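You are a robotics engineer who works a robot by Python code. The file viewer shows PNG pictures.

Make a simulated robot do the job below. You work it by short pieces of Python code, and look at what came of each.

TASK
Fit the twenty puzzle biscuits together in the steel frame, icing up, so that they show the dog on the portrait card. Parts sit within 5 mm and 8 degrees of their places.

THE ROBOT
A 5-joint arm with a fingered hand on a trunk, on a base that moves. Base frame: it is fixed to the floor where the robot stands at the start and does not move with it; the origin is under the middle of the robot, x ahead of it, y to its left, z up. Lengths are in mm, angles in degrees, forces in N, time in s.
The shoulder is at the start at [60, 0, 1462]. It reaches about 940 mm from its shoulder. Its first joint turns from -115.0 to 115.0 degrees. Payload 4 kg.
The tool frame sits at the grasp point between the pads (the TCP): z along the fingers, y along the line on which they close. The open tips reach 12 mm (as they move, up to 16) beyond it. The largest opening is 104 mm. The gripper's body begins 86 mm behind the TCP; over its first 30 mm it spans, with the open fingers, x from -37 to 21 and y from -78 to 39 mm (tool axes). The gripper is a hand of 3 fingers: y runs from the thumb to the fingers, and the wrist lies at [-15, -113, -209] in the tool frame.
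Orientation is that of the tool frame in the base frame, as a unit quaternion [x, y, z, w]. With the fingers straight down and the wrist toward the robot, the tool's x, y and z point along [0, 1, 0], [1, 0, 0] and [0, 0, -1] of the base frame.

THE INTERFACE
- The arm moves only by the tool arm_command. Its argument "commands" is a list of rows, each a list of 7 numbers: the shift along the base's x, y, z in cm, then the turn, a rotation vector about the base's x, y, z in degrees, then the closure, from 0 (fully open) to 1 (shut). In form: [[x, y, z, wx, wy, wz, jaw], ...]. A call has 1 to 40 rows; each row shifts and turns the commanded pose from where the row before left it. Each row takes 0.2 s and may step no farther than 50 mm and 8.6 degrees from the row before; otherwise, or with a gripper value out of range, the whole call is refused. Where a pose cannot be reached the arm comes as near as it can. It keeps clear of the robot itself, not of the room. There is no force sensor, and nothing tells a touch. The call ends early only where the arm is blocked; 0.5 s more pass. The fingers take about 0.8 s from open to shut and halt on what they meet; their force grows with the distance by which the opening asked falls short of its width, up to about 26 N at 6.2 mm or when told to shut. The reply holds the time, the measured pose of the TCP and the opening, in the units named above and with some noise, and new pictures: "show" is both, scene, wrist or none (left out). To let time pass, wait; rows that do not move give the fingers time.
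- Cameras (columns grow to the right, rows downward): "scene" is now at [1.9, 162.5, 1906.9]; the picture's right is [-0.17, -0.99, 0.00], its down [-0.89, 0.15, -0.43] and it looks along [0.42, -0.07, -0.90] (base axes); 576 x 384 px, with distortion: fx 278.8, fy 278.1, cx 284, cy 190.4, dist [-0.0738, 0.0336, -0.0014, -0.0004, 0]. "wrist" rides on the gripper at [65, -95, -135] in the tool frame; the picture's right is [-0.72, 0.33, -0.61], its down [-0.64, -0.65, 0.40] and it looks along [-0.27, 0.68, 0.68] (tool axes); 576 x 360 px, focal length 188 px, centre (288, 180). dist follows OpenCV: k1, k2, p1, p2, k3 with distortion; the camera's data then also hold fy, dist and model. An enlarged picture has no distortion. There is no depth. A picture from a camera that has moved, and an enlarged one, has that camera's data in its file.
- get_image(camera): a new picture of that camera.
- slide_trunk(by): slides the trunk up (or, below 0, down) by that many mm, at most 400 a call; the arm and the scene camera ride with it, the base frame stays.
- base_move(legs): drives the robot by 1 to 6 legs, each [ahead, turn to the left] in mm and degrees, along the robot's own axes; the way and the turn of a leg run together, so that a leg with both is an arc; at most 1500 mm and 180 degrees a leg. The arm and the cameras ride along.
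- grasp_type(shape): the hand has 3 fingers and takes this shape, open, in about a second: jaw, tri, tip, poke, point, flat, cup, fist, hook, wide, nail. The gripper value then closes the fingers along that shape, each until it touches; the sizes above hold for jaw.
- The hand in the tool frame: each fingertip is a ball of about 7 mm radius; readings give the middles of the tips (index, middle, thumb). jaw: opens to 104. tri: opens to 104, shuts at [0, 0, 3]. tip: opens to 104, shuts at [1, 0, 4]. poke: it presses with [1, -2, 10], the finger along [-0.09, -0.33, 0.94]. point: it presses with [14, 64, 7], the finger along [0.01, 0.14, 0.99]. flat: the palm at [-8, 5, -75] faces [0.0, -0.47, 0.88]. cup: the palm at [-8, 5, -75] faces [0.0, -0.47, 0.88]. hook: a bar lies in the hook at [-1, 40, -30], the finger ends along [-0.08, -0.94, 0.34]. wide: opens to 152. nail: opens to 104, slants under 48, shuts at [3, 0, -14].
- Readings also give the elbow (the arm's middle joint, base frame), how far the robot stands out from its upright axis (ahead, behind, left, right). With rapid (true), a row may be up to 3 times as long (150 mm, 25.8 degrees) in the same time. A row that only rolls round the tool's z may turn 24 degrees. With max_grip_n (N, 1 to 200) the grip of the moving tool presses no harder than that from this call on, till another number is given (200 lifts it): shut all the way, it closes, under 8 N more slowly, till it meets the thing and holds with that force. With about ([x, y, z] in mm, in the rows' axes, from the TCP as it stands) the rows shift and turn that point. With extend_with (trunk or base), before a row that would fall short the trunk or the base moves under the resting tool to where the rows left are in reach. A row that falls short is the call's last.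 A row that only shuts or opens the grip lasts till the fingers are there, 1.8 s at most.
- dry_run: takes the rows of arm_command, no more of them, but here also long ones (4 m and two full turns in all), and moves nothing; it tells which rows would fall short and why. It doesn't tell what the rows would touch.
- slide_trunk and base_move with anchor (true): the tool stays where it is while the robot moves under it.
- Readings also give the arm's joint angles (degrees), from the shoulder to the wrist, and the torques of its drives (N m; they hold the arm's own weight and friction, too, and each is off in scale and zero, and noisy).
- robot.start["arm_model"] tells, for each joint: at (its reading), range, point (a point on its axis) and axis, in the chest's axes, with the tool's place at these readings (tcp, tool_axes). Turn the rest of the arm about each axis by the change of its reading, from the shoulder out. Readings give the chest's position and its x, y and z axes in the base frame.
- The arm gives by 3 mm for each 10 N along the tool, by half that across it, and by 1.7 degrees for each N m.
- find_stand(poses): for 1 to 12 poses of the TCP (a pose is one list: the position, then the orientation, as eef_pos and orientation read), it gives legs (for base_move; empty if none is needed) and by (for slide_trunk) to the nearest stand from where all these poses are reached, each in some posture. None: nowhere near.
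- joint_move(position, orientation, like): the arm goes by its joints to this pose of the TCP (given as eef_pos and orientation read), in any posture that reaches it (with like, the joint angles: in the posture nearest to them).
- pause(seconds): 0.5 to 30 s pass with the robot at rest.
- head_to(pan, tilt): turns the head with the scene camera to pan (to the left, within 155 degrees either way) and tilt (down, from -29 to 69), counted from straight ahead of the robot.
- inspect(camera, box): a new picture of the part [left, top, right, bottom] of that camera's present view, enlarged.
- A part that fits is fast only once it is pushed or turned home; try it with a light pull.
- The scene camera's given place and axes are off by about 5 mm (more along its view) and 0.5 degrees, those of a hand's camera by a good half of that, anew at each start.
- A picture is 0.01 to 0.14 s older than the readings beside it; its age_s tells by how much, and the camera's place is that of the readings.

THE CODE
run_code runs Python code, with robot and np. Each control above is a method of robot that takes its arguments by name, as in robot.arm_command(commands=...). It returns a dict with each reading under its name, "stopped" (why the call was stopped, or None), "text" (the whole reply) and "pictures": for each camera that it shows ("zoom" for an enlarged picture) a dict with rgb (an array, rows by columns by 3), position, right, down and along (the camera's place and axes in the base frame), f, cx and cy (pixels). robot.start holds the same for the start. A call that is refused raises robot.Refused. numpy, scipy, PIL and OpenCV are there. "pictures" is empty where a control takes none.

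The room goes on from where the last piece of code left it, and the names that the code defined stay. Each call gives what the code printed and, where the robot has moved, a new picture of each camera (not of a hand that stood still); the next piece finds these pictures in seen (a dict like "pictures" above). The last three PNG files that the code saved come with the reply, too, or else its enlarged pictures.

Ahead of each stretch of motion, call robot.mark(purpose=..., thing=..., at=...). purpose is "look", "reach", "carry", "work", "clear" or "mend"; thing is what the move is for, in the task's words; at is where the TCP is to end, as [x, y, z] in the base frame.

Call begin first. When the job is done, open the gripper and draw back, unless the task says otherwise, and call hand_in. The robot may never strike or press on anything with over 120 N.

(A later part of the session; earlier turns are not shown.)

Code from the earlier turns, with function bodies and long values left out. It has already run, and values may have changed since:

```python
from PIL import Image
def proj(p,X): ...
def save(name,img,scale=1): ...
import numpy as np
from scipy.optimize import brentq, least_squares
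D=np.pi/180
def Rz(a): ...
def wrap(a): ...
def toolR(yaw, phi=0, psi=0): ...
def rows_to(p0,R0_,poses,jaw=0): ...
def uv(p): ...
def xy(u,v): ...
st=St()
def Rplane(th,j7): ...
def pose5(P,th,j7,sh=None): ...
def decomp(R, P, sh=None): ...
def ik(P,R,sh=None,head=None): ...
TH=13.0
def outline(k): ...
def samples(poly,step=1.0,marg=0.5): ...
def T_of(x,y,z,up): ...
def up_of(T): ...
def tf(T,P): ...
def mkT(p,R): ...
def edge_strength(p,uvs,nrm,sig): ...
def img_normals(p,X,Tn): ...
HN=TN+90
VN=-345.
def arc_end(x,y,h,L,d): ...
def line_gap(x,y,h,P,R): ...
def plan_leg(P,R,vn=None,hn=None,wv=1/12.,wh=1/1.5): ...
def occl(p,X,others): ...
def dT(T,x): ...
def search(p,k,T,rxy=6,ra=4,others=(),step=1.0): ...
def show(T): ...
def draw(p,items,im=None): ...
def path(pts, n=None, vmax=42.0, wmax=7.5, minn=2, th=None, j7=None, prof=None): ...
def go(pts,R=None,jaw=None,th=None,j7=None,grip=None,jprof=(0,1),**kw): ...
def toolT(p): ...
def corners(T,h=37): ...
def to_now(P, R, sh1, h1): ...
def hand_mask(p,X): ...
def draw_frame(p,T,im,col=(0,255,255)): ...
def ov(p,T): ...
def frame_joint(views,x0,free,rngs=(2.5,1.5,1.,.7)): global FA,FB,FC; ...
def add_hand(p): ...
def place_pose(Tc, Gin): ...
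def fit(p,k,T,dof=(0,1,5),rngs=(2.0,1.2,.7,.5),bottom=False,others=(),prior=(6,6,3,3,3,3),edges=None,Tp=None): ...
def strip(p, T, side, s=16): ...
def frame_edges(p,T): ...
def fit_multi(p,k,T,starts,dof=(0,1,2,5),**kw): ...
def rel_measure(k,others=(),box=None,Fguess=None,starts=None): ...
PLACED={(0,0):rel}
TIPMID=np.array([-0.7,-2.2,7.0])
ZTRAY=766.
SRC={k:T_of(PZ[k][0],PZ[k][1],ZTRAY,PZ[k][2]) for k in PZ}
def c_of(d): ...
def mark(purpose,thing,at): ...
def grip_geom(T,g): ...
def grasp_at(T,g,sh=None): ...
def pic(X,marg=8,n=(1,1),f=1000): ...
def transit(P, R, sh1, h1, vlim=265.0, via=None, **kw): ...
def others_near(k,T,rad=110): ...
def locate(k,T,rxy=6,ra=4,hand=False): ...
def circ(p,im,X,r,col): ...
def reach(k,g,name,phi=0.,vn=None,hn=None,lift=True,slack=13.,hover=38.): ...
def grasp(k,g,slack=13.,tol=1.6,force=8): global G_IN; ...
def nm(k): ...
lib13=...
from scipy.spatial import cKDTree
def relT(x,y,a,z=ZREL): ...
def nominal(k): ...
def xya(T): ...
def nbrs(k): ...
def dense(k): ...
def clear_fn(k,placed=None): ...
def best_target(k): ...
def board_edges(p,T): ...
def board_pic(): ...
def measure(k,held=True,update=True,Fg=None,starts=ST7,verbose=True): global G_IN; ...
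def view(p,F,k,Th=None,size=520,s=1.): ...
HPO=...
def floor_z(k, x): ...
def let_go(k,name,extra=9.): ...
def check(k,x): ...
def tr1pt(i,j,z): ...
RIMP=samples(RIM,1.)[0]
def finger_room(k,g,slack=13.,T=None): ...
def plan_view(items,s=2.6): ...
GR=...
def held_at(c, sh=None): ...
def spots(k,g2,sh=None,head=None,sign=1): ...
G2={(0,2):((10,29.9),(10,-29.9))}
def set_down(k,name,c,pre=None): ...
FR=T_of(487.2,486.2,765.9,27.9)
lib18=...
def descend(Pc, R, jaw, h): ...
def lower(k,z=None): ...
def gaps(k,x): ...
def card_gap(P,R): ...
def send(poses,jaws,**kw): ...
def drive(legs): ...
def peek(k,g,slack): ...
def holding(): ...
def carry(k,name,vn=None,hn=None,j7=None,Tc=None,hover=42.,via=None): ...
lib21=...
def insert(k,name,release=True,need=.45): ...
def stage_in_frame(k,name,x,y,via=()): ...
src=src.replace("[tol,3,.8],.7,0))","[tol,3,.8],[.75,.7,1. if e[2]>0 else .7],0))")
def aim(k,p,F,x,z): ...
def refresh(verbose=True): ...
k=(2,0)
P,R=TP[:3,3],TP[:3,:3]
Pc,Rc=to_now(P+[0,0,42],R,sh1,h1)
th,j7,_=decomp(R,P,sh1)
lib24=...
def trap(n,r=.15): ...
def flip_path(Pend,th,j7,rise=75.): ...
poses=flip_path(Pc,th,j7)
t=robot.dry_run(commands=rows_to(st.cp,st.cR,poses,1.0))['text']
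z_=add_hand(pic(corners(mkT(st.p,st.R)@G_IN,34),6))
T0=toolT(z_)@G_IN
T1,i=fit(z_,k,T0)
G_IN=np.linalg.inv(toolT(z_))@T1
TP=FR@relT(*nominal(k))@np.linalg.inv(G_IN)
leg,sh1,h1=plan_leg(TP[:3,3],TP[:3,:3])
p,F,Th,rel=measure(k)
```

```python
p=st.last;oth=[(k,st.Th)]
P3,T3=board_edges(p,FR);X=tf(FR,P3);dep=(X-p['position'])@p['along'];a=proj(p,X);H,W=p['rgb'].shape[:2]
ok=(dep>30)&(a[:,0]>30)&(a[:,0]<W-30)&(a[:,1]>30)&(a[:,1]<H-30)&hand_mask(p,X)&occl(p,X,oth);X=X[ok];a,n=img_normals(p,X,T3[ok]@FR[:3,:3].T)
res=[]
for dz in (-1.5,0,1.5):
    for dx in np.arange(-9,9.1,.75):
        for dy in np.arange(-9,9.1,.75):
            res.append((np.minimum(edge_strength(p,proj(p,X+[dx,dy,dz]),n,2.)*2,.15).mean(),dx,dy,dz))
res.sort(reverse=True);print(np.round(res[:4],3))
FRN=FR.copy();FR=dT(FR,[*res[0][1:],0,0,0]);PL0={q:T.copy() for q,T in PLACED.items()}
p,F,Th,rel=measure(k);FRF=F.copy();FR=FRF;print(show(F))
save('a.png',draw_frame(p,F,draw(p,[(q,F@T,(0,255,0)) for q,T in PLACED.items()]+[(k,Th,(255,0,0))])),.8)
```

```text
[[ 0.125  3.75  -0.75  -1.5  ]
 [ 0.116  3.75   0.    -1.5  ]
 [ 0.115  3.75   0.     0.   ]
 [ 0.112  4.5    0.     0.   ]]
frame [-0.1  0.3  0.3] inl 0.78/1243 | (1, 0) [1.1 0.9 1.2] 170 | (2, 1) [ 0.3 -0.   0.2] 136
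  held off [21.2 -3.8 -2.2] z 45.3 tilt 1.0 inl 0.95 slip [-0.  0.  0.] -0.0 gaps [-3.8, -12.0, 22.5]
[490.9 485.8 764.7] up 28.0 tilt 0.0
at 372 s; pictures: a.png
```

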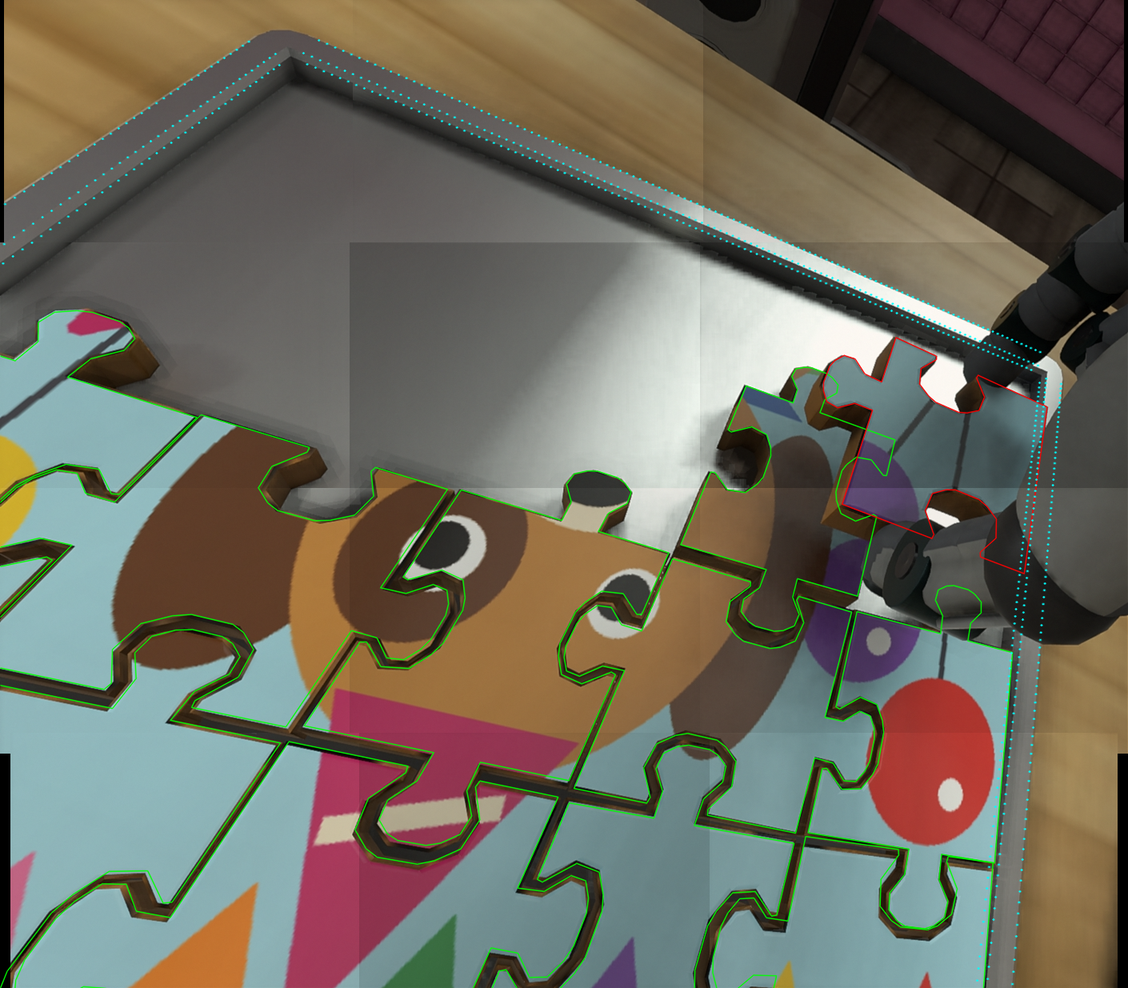

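```python
lower(k);insert(k,nm(k));refresh()
```

```text
frame [ 0. -0. -0.] inl 0.80/1241 | (1, 0) [1.1 0.9 1.2] 169 | (2, 1) [ 0.3 -0.   0.2] 138
  held off [21.2 -3.8 -2.1] z 45.3 tilt 1.0 inl 0.95 slip [ 0. -0. -0.] 0.0 gaps [-3.8, -12.0, 22.5]
target [ 0.7  0.6 -0.7] tilt left 1.6 shift [ -5.7  20.2 -25.4]
frame [-2.   0.9 -0.1] inl 0.82/1186
  held off [-0.2  0.7 -0.7] z 19.8 tilt 1.6 inl 0.96 slip [ 0. -0. -0.] -0.0 gaps [0.2, 1.4, 1.6]
correct [ 0.9 -0.1  0. ]
frame [-0.6 -0.6  2. ] inl 0.83/1183
  held off [-0.2  0.2 -0.2] z 20.1 tilt 1.6 inl 0.97 slip [-0.1  0.   0. ] 0.4 gaps [-0.1, 1.5, 1.8]
correct [ 1.   0.4 -0.5]
frame [-1.8 -0.6  0.9] inl 0.83/1186
  held off [ 0.7  0.3 -0.3] z 20.0 tilt 1.6 inl 0.97 slip [-0. -0.  0.] -0.0 gaps [0.8, 1.6, 2.7]
wanted z 13.5
frame [-1.9 -0.8  0.2] inl 0.81/1177 | (1, 0) [1.1 0.6 1.1] 149 | (2, 1) [ 0.4 -0.2  0.3] 203
  held off [ 0.5 -0.  -0.3] z 14.7 tilt 1.6 inl 0.97 slip [-0.1 -0.1  0. ] -0.0 gaps [0.7, 1.6, 2.5]
lies at [ 1.   1.1 -0.5] z 4.5 {'n': 133, 'inl': 0.94, 'rms': 0.11, 'vis': 142} gaps [1.2, 0.7, 2.9]
F [-0.1  0.  -0.1] 00 0.2 -1.0 1.0 | 01 0.9 0.9 0.3 | 02 1.3 0.5 -1.0 | 03? 0.2 0.3 -0.9 | 04? -0.7 -0.5 -0.1 | 10 1.3 1.2 1.0 | 11 0.9 1.0 -0.7 | 12 0.3 0.2 -0.7 | 13 -0.2 0.3 -0.7 | 14? -1.4 0.2 -1.4 | 20 1.1 1.2 -0.5 | 21 0.6 -0.2 -0.4
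at 376 s; pictures: scene, wrist, a.png, b.png
```

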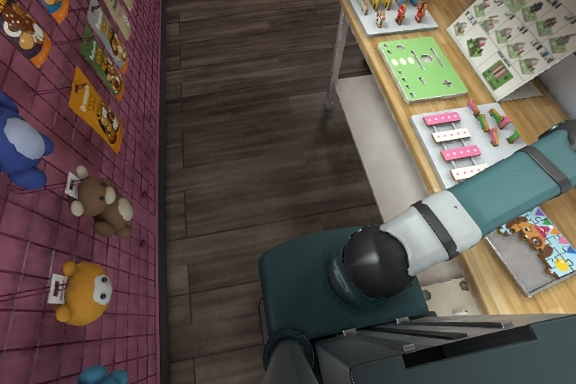

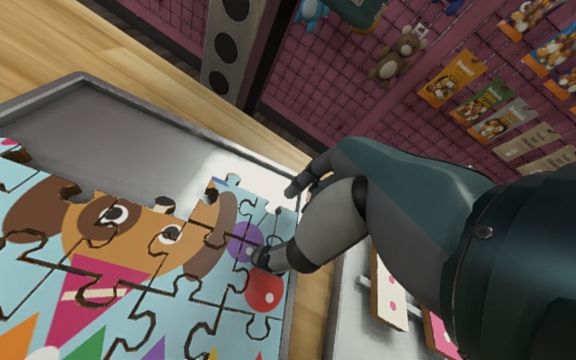

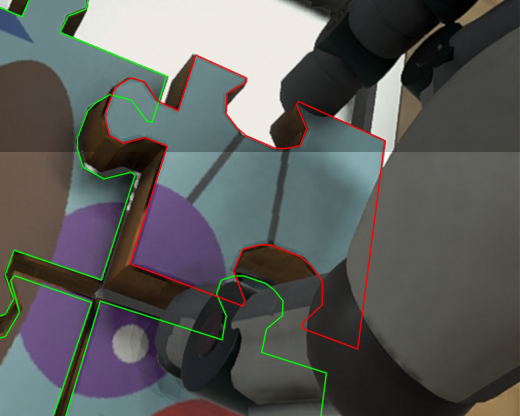

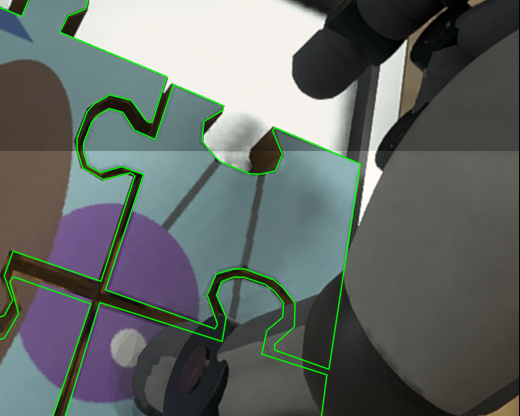

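```python
FR=FRN
lib21=lib21.replace("e[:2]*.45]","np.where(np.abs(e[:2])>.45,np.sign(e[:2])*np.maximum(.7,.55*np.abs(e[:2])),0)]");exec(lib21)
k=(2,2);SRC[k]=dT(SRC[k],[2.5,0,0,0,0,0]);G,yaw,w=grip_geom(SRC[k],GR[k]);R=toolR(yaw,10.);P=G-R@TIPMID;leg,sh1,h1=plan_leg(P,R);q=ik(P,R,sh1,h1);print(q,finger_room(k,GR[k]))
assert q['j6']<114 and abs(q['j7'])<168
reach(k,GR[k],nm(k),phi=10.);print(st.q,st.p-st.cp);p0,T=peek(k,GR[k],13.)
```

```text
{'j1': np.float64(97.4), 'j2': np.float64(81.9), 'j4': np.float64(30.7), 'j6': np.float64(105.5), 'j7': np.float64(-163.7), 'd': 673, 'err': np.float64(0.0)} [('rim', 18.2, 'own', 5.8), ('rim', 50.3, 'own', 5.8)]
stand [-368.4    0.9] [ -62. -349.] {'j1': 97.4, 'j2': 81.9, 'j4': 30.7, 'j6': 105.5, 'j7': -163.7, 'd': 673.0, 'err': 0.0}
drive ([[-368.4, 0.9]], -369.6, 0.9, 0.56) base uv [-123. -350.] head 107.3 
[  97.5   71.9    0.    43.     0.   103.6 -162.5] [ 1.35088105 -0.34546007 -0.951604  ]
[629.5 33.5 765.7] up -168.4 tilt 0.0 {'n': 139, 'inl': 0.63, 'rms': 0.17, 'vis': 222}
at 381 s; pictures: scene, wrist, a.png
```

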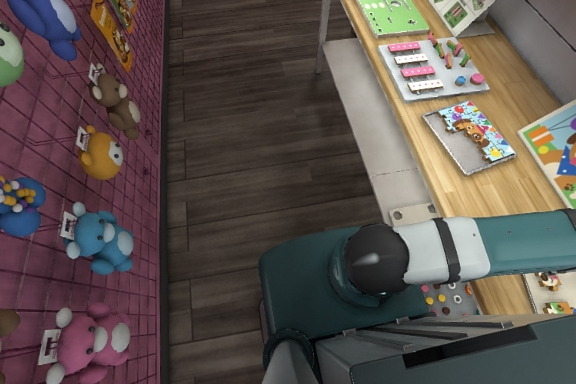

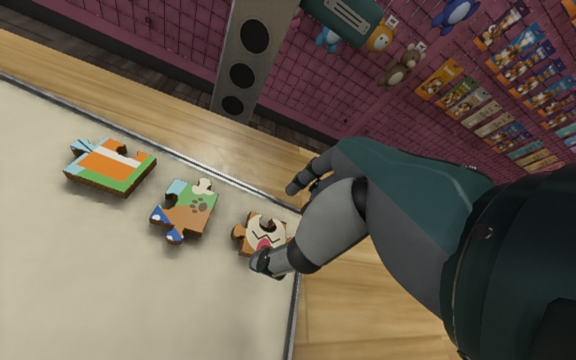

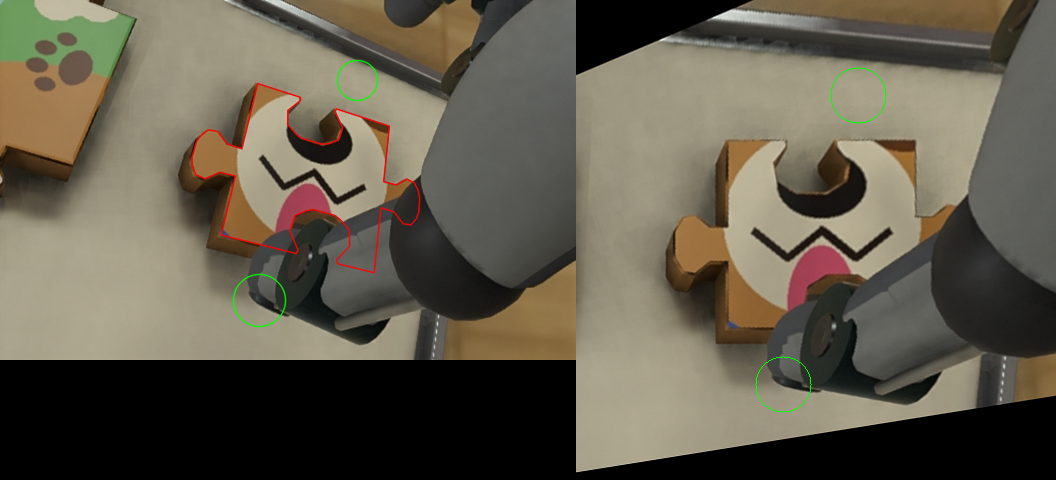

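```python
grasp(k,GR[k],force=10,tol=1.3);Image.open('a.png').save('c.png')
assert abs(st.span-57.8)<2
TP=FR@relT(*nominal(k))@np.linalg.inv(G_IN);P,R=TP[:3,3],TP[:3,:3];leg,sh1,h1=plan_leg(P,R);print(leg,uv(sh1),ik(P,R,sh1,h1))
Pc,Rc=to_now(P+[0,0,42],R,sh1,h1);th,j7,_=decomp(R,P,sh1);poses=flip_path(Pc,th,j7)
t=robot.dry_run(commands=rows_to(st.cp,st.cR,poses,1.0))['text'];assert t.startswith('every') and len(poses)<=40,t
mark('carry',nm(k),P);r=send(poses,1.0);holding()
z_=add_hand(pic(corners(mkT(st.p,st.R)@G_IN,34),6));T0=toolT(z_)@G_IN;T1,i=fit(z_,k,T0);print(i,(np.linalg.inv(T0)@T1)[:3,3].round(1),up_of(np.linalg.inv(T0)@T1)-90);assert i['inl']>.7
G_IN=np.linalg.inv(toolT(z_))@T1;TP=FR@relT(*nominal(k))@np.linalg.inv(G_IN);leg,sh1,h1=plan_leg(TP[:3,3],TP[:3,:3])
drive([leg]);holding();lower(k)
```

```text
hover [629.5 33.5 765.7] up -168.4 tilt 0.0 {'n': 140, 'inl': 0.63, 'rms': 0.17, 'vis': 222} [ 0.5  0.5 -0.3]
phi 10.3 shift [ -1.7   7.3 -45.1]
down: miss in tool axes [ 0.3 -0.5 -0.1] {'n': 128, 'inl': 0.91, 'rms': 0.12, 'vis': 140}
held [ 1.4 -3.7  3.7] {'n': 126, 'inl': 0.89, 'rms': 0.15, 'vis': 141} moved [-0.1 -0.7] -2.0 deg tips [[0.1, 26.8, 3.3], [-0.2, -31.7, 2.7]] span 58.5 of 61.8
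[2.41562593e+02 4.65277647e-02] [ 178.23361511 -349.23192383] {'j1': np.float64(78.3), 'j2': np.float64(47.5), 'j4': np.float64(105.6), 'j6': np.float64(-11.6), 'j7': np.float64(18.2), 'd': 422, 'err': np.float64(0.0)}
{'n': 126, 'inl': 0.89, 'rms': 0.15, 'vis': 142} [-0.   0.2 -0. ] -0.659661416460608
drive ([[235.1, 0.0]], 236.7, 1.5, 0.14) base uv [ 114. -351.] head 107.5 
frame [-1.5 -0.2 -0.3] inl 0.79/1696 | (1, 2) [-0.1  0.7 -0.7] 117 | (2, 1) [ 0.6  0.3 -0.4] 184
  held off [ 6.3  1.1 -1.5] z 44.8 tilt 0.6 inl 0.92 slip [-0.   0.1 -0. ] 0.1 gaps [-4.2, -1.4, 50.6]
target [-0.   0.4 -0.1] tilt left 0.1 shift [ -3.6   5.4 -24.9]
frame [-0.5  0.  -1.1] inl 0.87/1634
  held off [ 1.3  0.4 -0.3] z 19.4 tilt 0.2 inl 0.92 slip [ 0. -0.  0.] 0.0 gaps [-0.1, 1.3, 50.4]
at 393 s; pictures: scene, wrist, c.png, a.png
```

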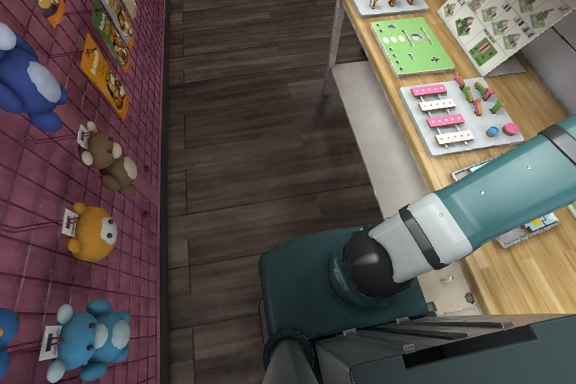

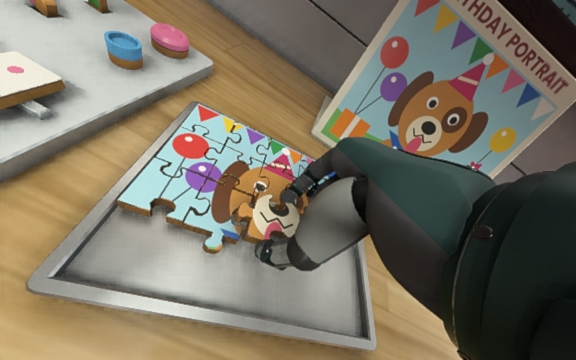

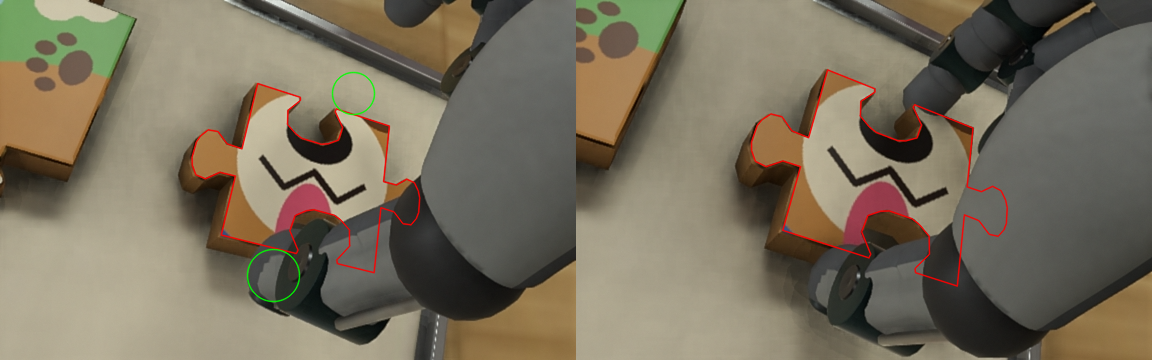

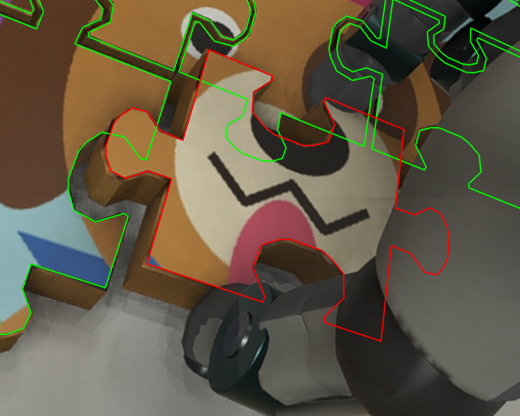

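```python
insert(k,nm(k));refresh()
exec(lib18[lib18.index('def lower('):lib18.index('def gaps(')].replace("aim(k,p,F,st.tgt,z)","aim(k,p,F,st.tgt-[.5,0,0],z)"))
k=(2,3);reach(k,GR[k],nm(k),phi=5.);grasp(k,GR[k],force=9,tol=1.4)
```

```text
correct [-1.4  0.   0.2]
frame [-2.   0.6 -0.1] inl 0.86/1625
  held off [0.4 0.8 0.2] z 20.3 tilt 0.1 inl 0.94 slip [ 0.1 -0.  -0. ] 0.1 gaps [1.1, 1.4, 50.8]
wanted z 13.5
frame [-0.  -1.6  0.1] inl 0.85/1628 | (1, 2) [-0.   0.9 -0.6] 119 | (2, 1) [ 0.6  0.4 -0.4] 198
  held off [0.5 0.5 0.6] z 14.2 tilt 0.2 inl 0.92 slip [0.2 0.  0. ] 0.4 gaps [1.1, 1.7, 50.3]
lies at [-0.2  0.3 -1.4] z 4.0 {'n': 156, 'inl': 0.97, 'rms': 0.11, 'vis': 160} gaps [1.1, 1.0, 49.9]
F [-0.  -0.  -0.1] 00 -0.1 -0.7 1.8 | 01 0.8 1.4 0.3 | 02 1.1 -0.3 -0.9 | 03? 0.2 0.3 -0.9 | 04? -0.7 -0.5 -0.1 | 10 1.3 1.6 1.1 | 11 0.8 1.6 -0.5 | 12 0.3 1.7 -0.2 | 13? -0.2 0.3 -0.7 | 14? -1.4 0.2 -1.4 | 20 1.1 1.8 -0.5 | 21 0.6 0.4 -0.7 | 22 -0.2 0.4 -1.4
stand [-5.337e+02  3.000e-01] [-362. -349.] {'j1': 108.1, 'j2': 61.7, 'j4': 72.2, 'j6': 8.8, 'j7': 8.3, 'd': 564.0, 'err': -0.0}
drive ([[-533.7, 0.3]], -545.4, 0.3, -0.45) base uv [-434. -352.] head 107.0 
hover [847.9 -309.2 766.0] up -7.2 tilt 0.0 {'n': 174, 'inl': 0.78, 'rms': 0.13, 'vis': 222} [0.4 1.  0. ]
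phi 6.0 shift [ -1.4   0.1 -37.2]
down: miss in tool axes [0.  1.  1.5] {'n': 101, 'inl': 0.91, 'rms': 0.09, 'vis': 111}
down: miss in tool axes [ 0.1  0.7 -0.3] {'n': 91, 'inl': 0.87, 'rms': 0.09, 'vis': 105}
held [-2.6 -2.4  2.9] {'n': 101, 'inl': 0.92, 'rms': 0.1, 'vis': 110} moved [-0.1 -1. ] 0.3 deg tips [[-0.3, 40.7, 4.4], [0.3, -42.9, 2.9]] span 83.6 of 85.8
at 407 s; pictures: scene, wrist, b.png, a.png
```

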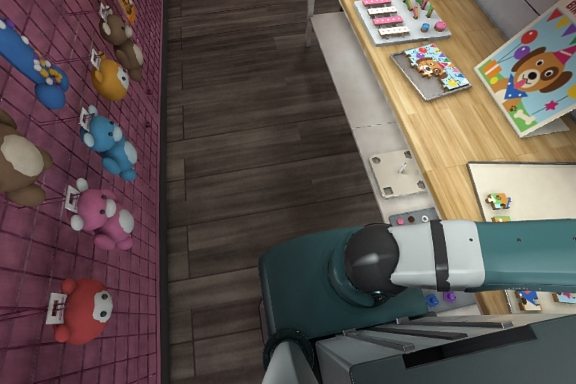

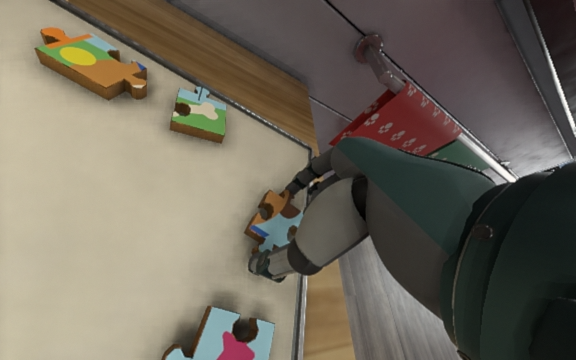

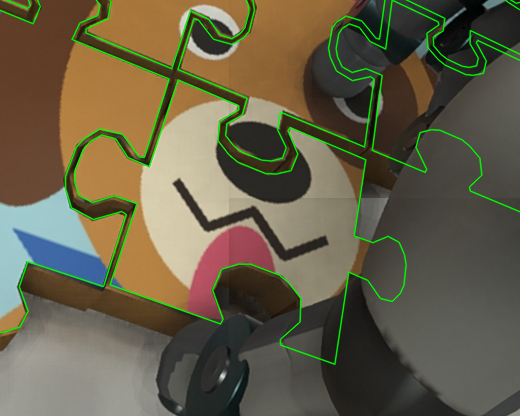

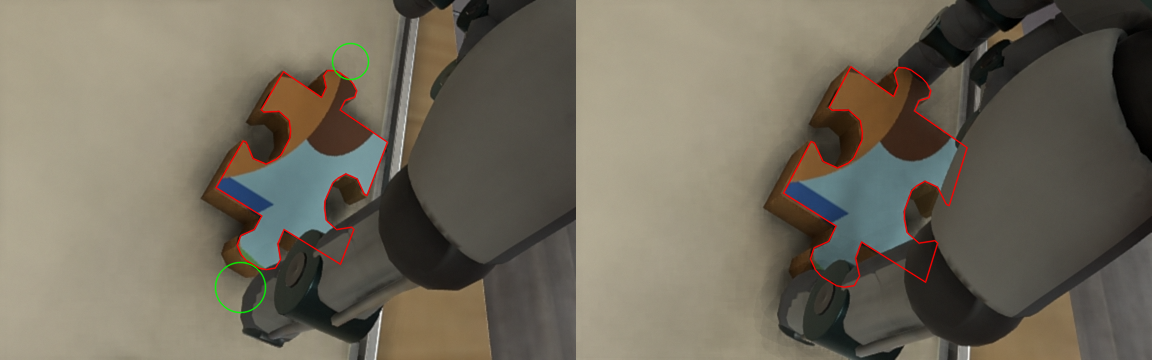

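```python
src=src.replace("Pc=st.cp+P-toolT(p0)[:3,3];","Pc=st.cp+P-toolT(p0)[:3,3]-[0,0,.6];");exec(src[src.index('def grasp(k'):])
carry(k,nm(k));lower(k);insert(k,nm(k));refresh()
```

```text
stand [4.493e+02 2.000e-01] [  76. -349.] {'j1': 71.9, 'j2': 49.4, 'j4': 99.4, 'j6': -6.3, 'j7': 10.9, 'd': 452.0, 'err': 0.0}
drive ([[449.3, 0.2]], 448.1, -0.2, 0.2) base uv [  15. -349.] head 107.2 
frame [-1.1  0.  -0.9] inl 0.56/1806 | (1, 3) [-0.6 -0.3 -0.3] 94 | (2, 2) [-0.3 -1.  -1.4] 207
  held off [ 2.9 -1.2 -1.6] z 45.9 tilt 0.7 inl 0.92 slip [0.4 0.2 0. ] -0.4 gaps [-2.3, -0.8, 35.9]
target [-0.3 -0.9  0.7] tilt left -0.6 shift [ -1.7   3.5 -26.1]
frame [-1.2 -0.7  0.6] inl 0.81/1762
  held off [-1.2  0.4  0.6] z 21.1 tilt 0.7 inl 0.85 slip [-0.  -0.1  0. ] -0.0 gaps [1.1, -0.1, 37.5]
correct [ 0.9 -1.4  0. ]
frame [ 0.6 -0.9  0.2] inl 0.82/1766
  held off [-0.3 -0.9  0.6] z 20.3 tilt 0.7 inl 0.92 slip [ 0.  0. -0.] 0.0 gaps [1.6, 1.3, 36.1]
wanted z 15.0
frame [-0.6  0.  -0.3] inl 0.84/1753 | (1, 3) [-0.5  1.1 -0.6] 84 | (2, 2) [-0.3  0.4 -1.5] 207
  held off [-0.4 -0.7  0.6] z 14.9 tilt 0.6 inl 0.92 slip [-0. -0.  0.] -0.0 gaps [0.8, 1.1, 36.3]
lies at [-0.7 -0.6  0.3] z 4.1 {'n': 127, 'inl': 0.91, 'rms': 0.08, 'vis': 140} gaps [0.8, 1.1, 36.5]
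F [ 0.1 -0.2 -0.1] 00 -0.3 -0.6 2.1 | 01 0.5 1.5 0.4 | 02 0.8 -0.4 -0.5 | 03 -0.1 1.4 -0.8 | 04? -0.7 -0.5 -0.1 | 10 1.0 1.7 1.1 | 11 0.5 1.7 -0.5 | 12 0.0 1.8 -0.2 | 13 -0.8 1.1 -0.7 | 14? -1.4 0.2 -1.4 | 20 0.8 1.9 -0.5 | 21 0.2 0.5 -0.7 | 22 -0.5 0.5 -1.3 | 23 -0.8 -0.5 0.3
at 418 s; pictures: scene, wrist, a.png, b.png
```

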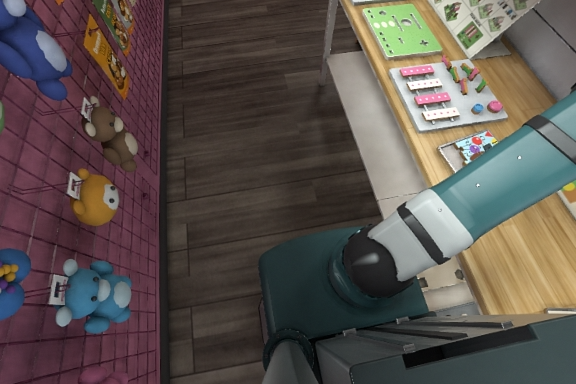

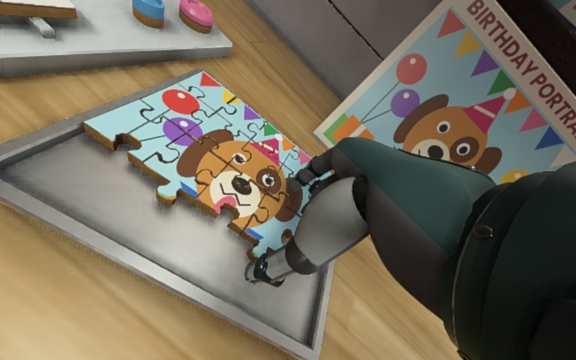

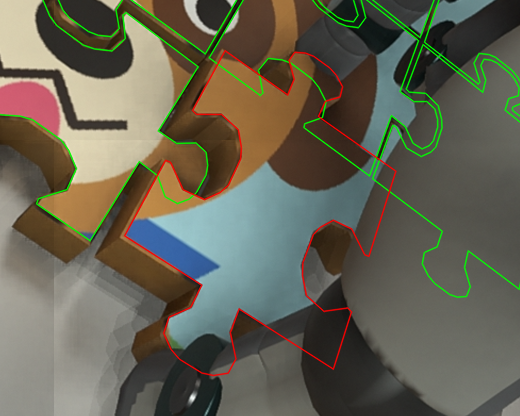

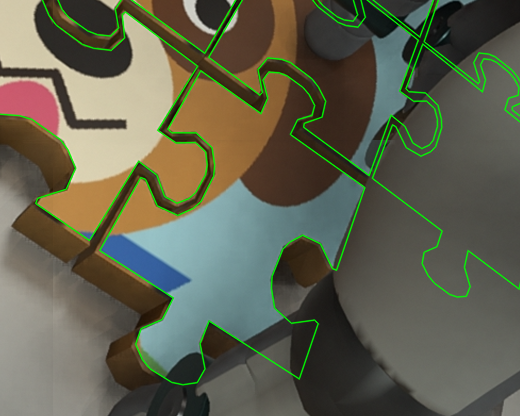

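```python
lib25=r'''
def board_search(p,F0,oth,rng=4.5):
    P3,T3=board_edges(p,F0);X=tf(F0,P3);dep=(X-p['position'])@p['along'];a=proj(p,X);H,W=p['rgb'].shape[:2]
    ok=(dep>30)&(a[:,0]>30)&(a[:,0]<W-30)&(a[:,1]>30)&(a[:,1]<H-30)&hand_mask(p,X)&occl(p,X,oth);X=X[ok][::2];a,n=img_normals(p,X,T3[ok][::2]@F0[:3,:3].T)
    g=np.arange(-rng,rng+.01,.75)
    res=[(np.minimum(edge_strength(p,proj(p,X+[dx,dy,dz]),n,1.5)*1.5,.15).mean(),dx,dy,dz) for dz in (-2,-1,0,1,2) for dx in g for dy in g]
    res.sort(reverse=True);out=[]
    for r in res:
        if all(np.linalg.norm(np.array(r[1:])-o)>1.4 for o in out): out.append(np.array(r[1:]))
        if len(out)==4: break
    return out
'''
exec(lib25)
exec(lib13[lib13.index('def measure('):lib13.index('def view(')].replace("assert i['inl']>.55,'frame fit poor'","assert i['inl']>.65,'frame fit poor'\n    assert not held or ih['inl']>.6,'held fit poor'").replace("FR if Fg is None else Fg,starts,","FR,board_search(p,FR,oth),"))
FR=T_of(486.6,485.9,765.9,27.9)
k=(2,4);GR[k]=((-9,29.9),(9,-29.9));reach(k,GR[k],nm(k),phi=-6.);grasp(k,GR[k],force=10,tol=1.3)
```

```text
stand [-529.5    0.6] [-455. -350.] {'j1': 97.3, 'j2': 49.6, 'j4': 99.2, 'j6': -6.1, 'j7': -9.9, 'd': 453.0, 'err': -0.0}
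drive ([[-529.5, 0.6]], -520.8, 0.8, 0.54) base uv [-506. -350.] head 107.7 
hover [747.2 -304.0 765.2] up 1.8 tilt 0.0 {'n': 177, 'inl': 0.84, 'rms': 0.12, 'vis': 211} [-1.3  0.4 -0.8]
phi -6.6 shift [  1.2  -8.1 -47.8]
down: miss in tool axes [ 0.4  0.4 -1.1] {'n': 128, 'inl': 0.99, 'rms': 0.1, 'vis': 129}
held [-0.7 -3.7  2.4] {'n': 126, 'inl': 0.98, 'rms': 0.14, 'vis': 128} moved [ 0.5 -1.9] 1.9 deg tips [[-0.3, 25.5, 4.6], [-0.5, -32.2, 2.6]] span 57.7 of 62.5
at 427 s; pictures: scene, wrist, a.png
```

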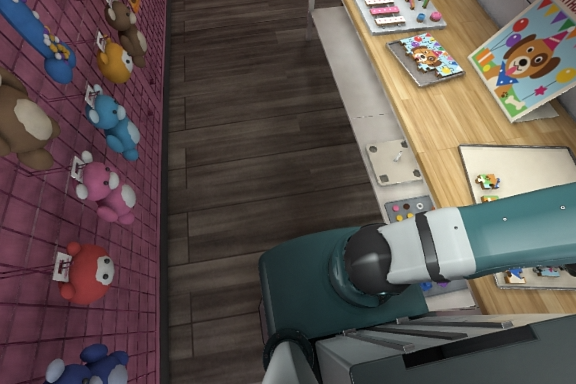

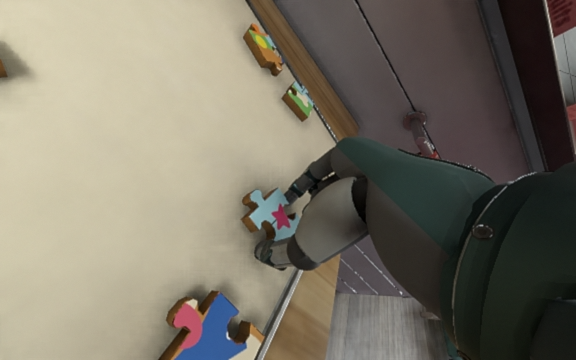

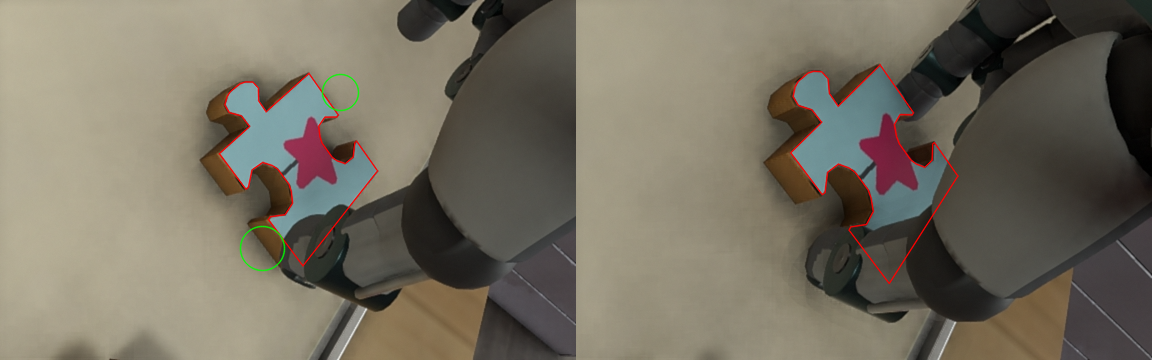

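```python
carry(k,nm(k));lower(k);insert(k,nm(k));refresh()
```

```text
stand [499.2  -0.5] [  52. -350.] {'j1': 73.2, 'j2': 49.6, 'j4': 98.3, 'j6': -5.4, 'j7': -9.7, 'd': 457.0, 'err': 0.0}
drive ([[499.2, -0.5]], 479.6, 0.2, -0.72) base uv [ -27. -349.] head 107.0 
frame [-0.1 -0.9 -0.7] inl 0.88/1781 | (1, 4) [-1.6  0.9 -1.4] 120 | (2, 3) [-1.  -0.5  0.3] 208
  held off [20.9 -2.   0.1] z 47.4 tilt 0.7 inl 0.91 slip [0.6 0.2 0. ] 1.4 gaps [-4.0, 11.3, -18.9]
target [-1.4  0.5  1.2] tilt left 1.7 shift [ -8.5  21.4 -27.4]
frame [-0.7 -1.5 -0.4] inl 0.86/1694
  held off [-2.6  0.3  0.6] z 20.2 tilt 1.6 inl 0.90 slip [-0.2 -0.1 -0. ] -0.4 gaps [1.1, 0.5, 4.4]
wanted z 15.2
frame [ 0.1 -1.9 -0.1] inl 0.86/1659 | (1, 4) [-1.6  0.8 -1.6] 57 | (2, 3) [-1.2 -0.5  0.4] 191
  held off [-2.4  0.   0.4] z 15.5 tilt 1.7 inl 0.97 slip [0.3 0.3 0. ] -0.3 gaps [1.4, 0.9, 4.3]
lies at [-1.7  0.5  1.3] z 4.1 {'n': 144, 'inl': 1.0, 'rms': 0.08, 'vis': 144} gaps [1.3, 1.4, 3.3]
F [0. 0. 0.] 00 -0.3 -0.6 2.1 | 01 0.6 1.4 0.4 | 02 0.9 -0.5 -0.8 | 03 -0.1 1.3 -0.5 | 04? -0.7 -0.5 -0.1 | 10 1.1 1.7 1.1 | 11 0.6 1.7 -0.5 | 12 -0.2 1.8 -0.3 | 13 -1.1 1.2 -0.3 | 14 -1.5 0.0 -0.6 | 20 0.9 2.0 -0.6 | 21 0.2 0.5 -0.5 | 22 -0.7 0.6 -0.4 | 23 -1.4 -0.2 0.2 | 24 -1.7 0.5 1.3
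at 435 s; pictures: scene, wrist, a.png, b.png
```

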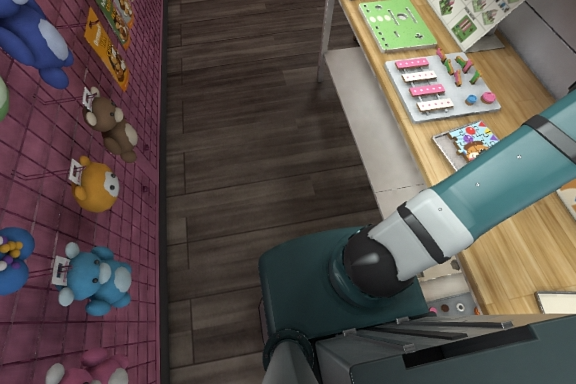

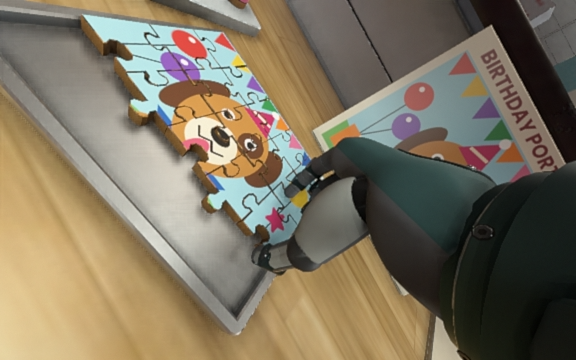

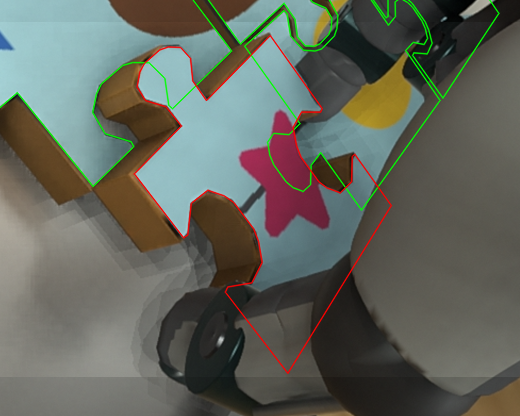

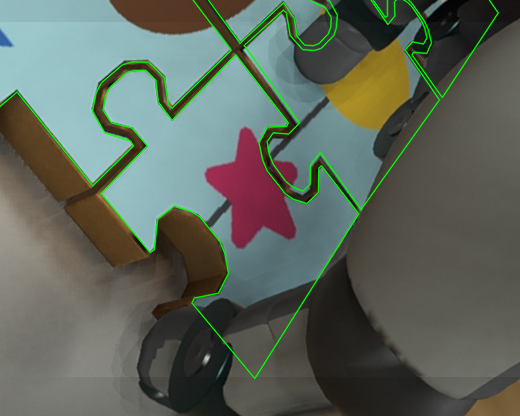

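```python
lib26=r'''
def tray_plan(k,u,v,az,g2):
    th,j7,_=decomp(st.cR,st.cp);R=Rz(az)@Rplane(th,j7);c=np.r_[xy(u,v),ZTRAY+.4];P=c-R@G_IN[:3,3];T=mkT(P,R)@G_IN
    leg,sh1,h1=plan_leg(P,R);q=ik(P,R,sh1,h1);X=tf(T,outline(k))[:,:2]
    ob=np.vstack([RIMP]+[tf(SRC[q_],samples(outline(q_),1.)[0])[:,:2] for q_ in SRC if q_!=k and q_ not in PLACED])
    print('spot up %.1f'%up_of(T),'leg',leg.round(0),{a:float(b) for a,b in q.items()},'body %.1f'%cKDTree(ob).query(X)[0].min(),finger_room(k,GR[k],13,T),finger_room(k,g2,13,T))
    return c,P,R,leg,sh1,h1
def stage_on_tray(k,name,plan,g2):
    c,P,R,leg,sh1,h1=plan;mark('carry',name,P)
    # ride at half the swing, so that the biscuit stays over the table during the drive
    um=np.clip((uv(st.cp)[0]+uv(P)[0])/2-leg[0]/2,-520-min(leg[0],0),150);Pm=np.r_[xy(um,uv(P)[1]),P[2]+48]
    go([st.cp+[0,0,60],Pm]);holding();drive([leg]);holding()
    P,R,T=held_at(c);go([P+[0,0,48],P+[0,0,10]]) if np.linalg.norm((P-st.cp)[:2])>30 else descend(P+[0,0,10],R,1.0,8.)
    send([(P+[0,0,z],R) for z in (4,1.2,0)],1.0)
    mark('clear',name,P+[0,0,45]);send([(st.cp,st.cR)],c_of(st.span+3+11))
    p=pic(corners(T,36),6);p['hand']=HPO;T1=toolT(p)@G_IN;T1[:3,:3]=Rz(up_of(T1)-90);T1=search(p,k,T1,4,6);T1,i=fit(p,k,T1,(0,1,2,5),prior=(4,4,2,3,3,4))
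    print('set down',show(T1),i,'planned',show(T));SRC[k]=T_of(T1[0,3],T1[1,3],ZTRAY,up_of(T1));save('b.png',draw(p,[(k,T1,(255,0,0))]));print(finger_room(k,g2))
'''
exec(lib26)
k=(3,0);DEPTH=4.0;GR[k]=((-29.9,4),(29.9,11));print(finger_room(k,GR[k]),grip_geom(SRC[k],GR[k])[1])
GR[k]=((-29.9,8),(29.9,-11));print(finger_room(k,GR[k]),grip_geom(SRC[k],GR[k])[1])
GR[k]=((-29.9,8),(29.9,11))
reach(k,GR[k],nm(k),phi=-8.,slack=12.);grasp(k,GR[k],slack=12.,force=10)
for u_,v_ in ((-160,190),(-165,215),(-330,160),(-380,150)): tray_plan(k,u_,v_,17.5+np.degrees(np.arccos((350+v_)/786)),G2[k])
```

```text
[((3, 3), 47.1, 'own', 6.0), ('rim', 5.9, 'own', 6.0)] 13.528716367917646
[((3, 3), 51.4, 'own', 5.7), ('rim', 5.7, 'own', 5.7)] -10.77415640216885
stand [-195.9    0.6] [-163. -350.] {'j1': 108.4, 'j2': 46.5, 'j4': 107.2, 'j6': -11.4, 'j7': -13.1, 'd': 415.0, 'err': 0.0}
drive ([[-195.9, 0.6]], -192.2, -0.4, 0.64) base uv [-219. -350.] head 107.7 
hover [631.4 -126.6 766.0] up -83.0 tilt 0.0 {'n': 171, 'inl': 0.86, 'rms': 0.13, 'vis': 198} [-0.2  0.6 -0. ]
phi -8.3 shift [  2.1  -4.7 -48.6]
down: miss in tool axes [-0.2 -0.  -0.8] {'n': 134, 'inl': 0.96, 'rms': 0.08, 'vis': 139}
held [ 7.6 -1.8  1. ] {'n': 134, 'inl': 0.96, 'rms': 0.11, 'vis': 139} moved [-0.2  0.4] 0.0 deg tips [[0.2, 26.3, 3.6], [0.4, -30.5, 3.3]] span 56.8 of 59.9
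spot up -16.5 leg [ 974. -132.] {'j1': 90.2, 'j2': 47.2, 'j4': 105.3, 'j6': 65.3, 'j7': 166.3, 'd': 424.0, 'err': -1.6} body 26.4 [('rim', 18.7, 'own', 6.0), ((3, 3), 15.6, 'own', 6.0)] [((3, 3), 36.1, 'own', 6.0), ('rim', 19.4, 'own', 6.0)]
spot up -19.0 leg [32364.  -354.] {'j1': 52.1, 'j2': 77.8, 'j4': 38.3, 'j6': 26.2, 'j7': -13.7, 'd': 659.0, 'err': 0.0} body 25.4 [('rim', 19.3, 'own', 6.0), ((3, 3), 14.6, 'own', 6.0)] [((3, 3), 50.4, 'own', 6.0), ('rim', 38.8, 'own', 6.0)]
spot up -13.5 leg [54540.  -355.] {'j1': 45.5, 'j2': 75.7, 'j4': 42.6, 'j6': 24.0, 'j7': -13.7, 'd': 650.0, 'err': 0.0} body 35.8 [((3, 3), 28.2, 'own', 6.0), ('rim', 59.1, 'own', 6.0)] [((3, 3), 81.8, 'own', 6.0), ('rim', 24.4, 'own', 6.0)]
spot up -12.6 leg [62167.  -355.] {'j1': 44.3, 'j2': 75.3, 'j4': 43.4, 'j6': 23.6, 'j7': -13.7, 'd': 649.0, 'err': 0.0} body 38.4 [('rim', 77.8, 'own', 6.0), ('rim', 60.2, 'own', 6.0)] [((3, 2), 93.1, 'own', 6.0), ('rim', 24.7, 'own', 6.0)]
at 443 s; pictures: scene, wrist, a.png
```

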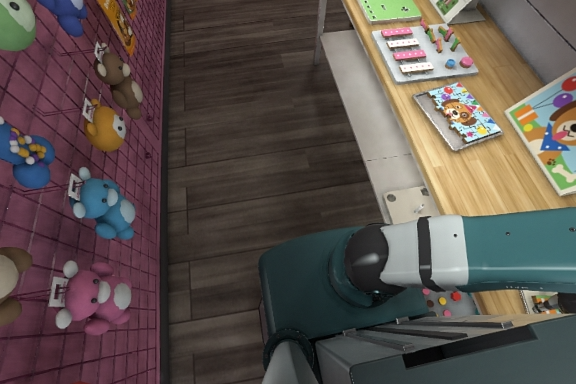

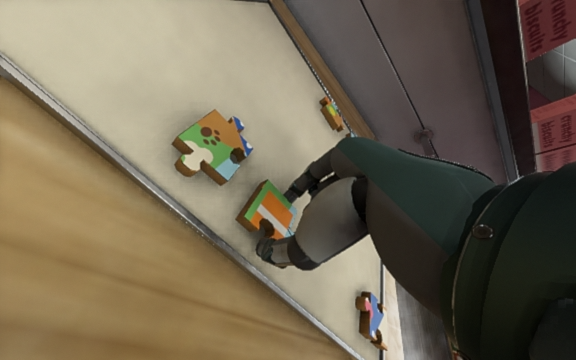

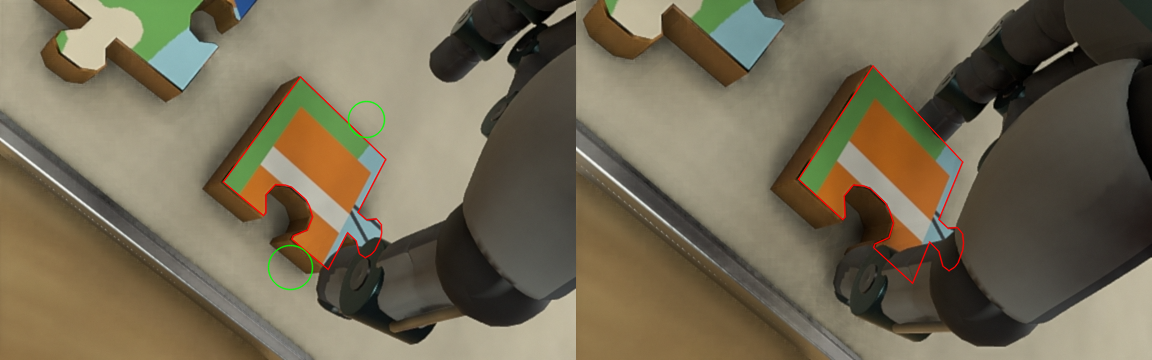

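```python
lib27=r'''
def plan_leg(P,R,vn=None,hn=None,wv=1/12.,wh=1/1.5):
    vn=VN if vn is None else vn;hn=HN if hn is None else hn
    def res(z):
        x,y,h=arc_end(st.ch[0],st.ch[1],st.head,*z)
        return [line_gap(x,y,h,P,R),(uv([x,y])[1]-vn)*wv,wrap(h-hn)*wh,z[1]*0.1]
    L0=brentq(lambda L:res([L,0])[0],-1450,1450)
    z=least_squares(res,[L0,0.],bounds=([-1490,-3],[1490,3]),x_scale=[10,1]).x
    x,y,h=arc_end(st.ch[0],st.ch[1],st.head,*z)
    return z,np.array([x+60*np.cos(h*D),y+60*np.sin(h*D),st.sh[2]]),h
'''
exec(lib27)
for u_,v_ in ((-160,190),(-155,185),(-150,195)): pl=tray_plan(k,u_,v_,17.5+np.degrees(np.arccos((350+v_)/786)),G2[k])
```

```text
spot up -16.5 leg [-590.    0.] {'j1': 43.6, 'j2': 88.6, 'j4': 16.4, 'j6': 37.2, 'j7': -13.7, 'd': 691.0, 'err': -0.0} body 26.4 [('rim', 18.7, 'own', 6.0), ((3, 3), 15.6, 'own', 6.0)] [((3, 3), 36.1, 'own', 6.0), ('rim', 19.4, 'own', 6.0)]
spot up -16.0 leg [-589.    0.] {'j1': 43.1, 'j2': 88.8, 'j4': 16.1, 'j6': 37.3, 'j7': -13.7, 'd': 691.0, 'err': -0.0} body 22.6 [('rim', 14.7, 'own', 6.0), ((3, 3), 19.8, 'own', 6.0)] [((3, 3), 37.6, 'own', 6.0), ('rim', 13.4, 'own', 6.0)]
spot up -17.0 leg [-575.    0.] {'j1': 44.1, 'j2': 88.6, 'j4': 16.5, 'j6': 37.1, 'j7': -13.7, 'd': 691.0, 'err': -0.0} body 15.4 [('rim', 8.0, 'own', 6.0), ((3, 3), 26.2, 'own', 6.0)] [((3, 3), 46.7, 'own', 6.0), ('rim', 22.4, 'own', 6.0)]
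at 443 s; pictures: none, as the robot has not moved
```

```python
pl=tray_plan(k,-157,187,63.2,G2[k]);assert ik(pl[1],pl[2],pl[4],pl[5])['d']<683
stage_on_tray(k,nm(k),pl,G2[k])
DEPTH=3.5
reach(k,G2[k],nm(k),phi=float(np.clip((-1.5-grip_geom(SRC[k],G2[k])[1])/1.29,0,20)));grasp(k,G2[k],force=9,tol=1.4)
```

```text
spot up -17.4 leg [-566.    0.] {'j1': 44.5, 'j2': 81.7, 'j4': 30.4, 'j6': 30.2, 'j7': -13.7, 'd': 674.0, 'err': -0.0} body 23.9 [('rim', 16.7, 'own', 6.0), ((3, 3), 18.2, 'own', 6.0)] [((3, 3), 36.0, 'own', 6.0), ('rim', 16.0, 'own', 6.0)]
drive ([[-565.5, 0.1]], -559.8, -0.0, -0.2) base uv [-777. -350.] head 107.4 
set down [622.8 31.9 765.8] up -17.8 tilt 0.0 {'n': 152, 'inl': 0.97, 'rms': 0.09, 'vis': 157} planned [625.2 32.5 766.4] up -17.8 tilt 0.7
[((3, 3), 34.4, 'own', 6.0), ('rim', 13.7, 'own', 6.0)]
stand [ 7.082e+02 -1.000e-01] [  -9. -347.] {'j1': 108.9, 'j2': 49.8, 'j4': 101.6, 'j6': -10.3, 'j7': 20.4, 'd': 441.0, 'err': 0.0}
drive ([[708.2, -0.1]], 722.1, 1.3, 0.26) base uv [ -55. -351.] head 107.7 
hover [623.1 32.8 765.1] up -17.6 tilt 0.0 {'n': 150, 'inl': 0.76, 'rms': 0.14, 'vis': 198} [ 0.3  0.9 -0.9]
phi 11.7 shift [  6.8 -14.2 -47. ]
down: miss in tool axes [ 0.2  0.2 -0.1] {'n': 134, 'inl': 0.96, 'rms': 0.12, 'vis': 139}
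held [  5.2 -10.4   4.6] {'n': 66, 'inl': 0.46, 'rms': 0.12, 'vis': 142} moved [-0.3 -1.8] -0.8 deg tips [[-0.3, 25.9, 4.5], [0.1, -44.1, 3.6]] span 70.0 of 72.8
Traceback (most recent call last):
  File "code87", line 5, in <module>
    reach(k,G2[k],nm(k),phi=float(np.clip((-1.5-grip_geom(SRC[k],G2[k])[1])/1.29,0,20)));grasp(k,G2[k],force=9,tol=1.4)
                                                                                         ~~~~~^^^^^^^^^^^^^^^^^^^^^^^^^
AssertionError
at 467 s; pictures: scene, wrist, b.png, a.png
```

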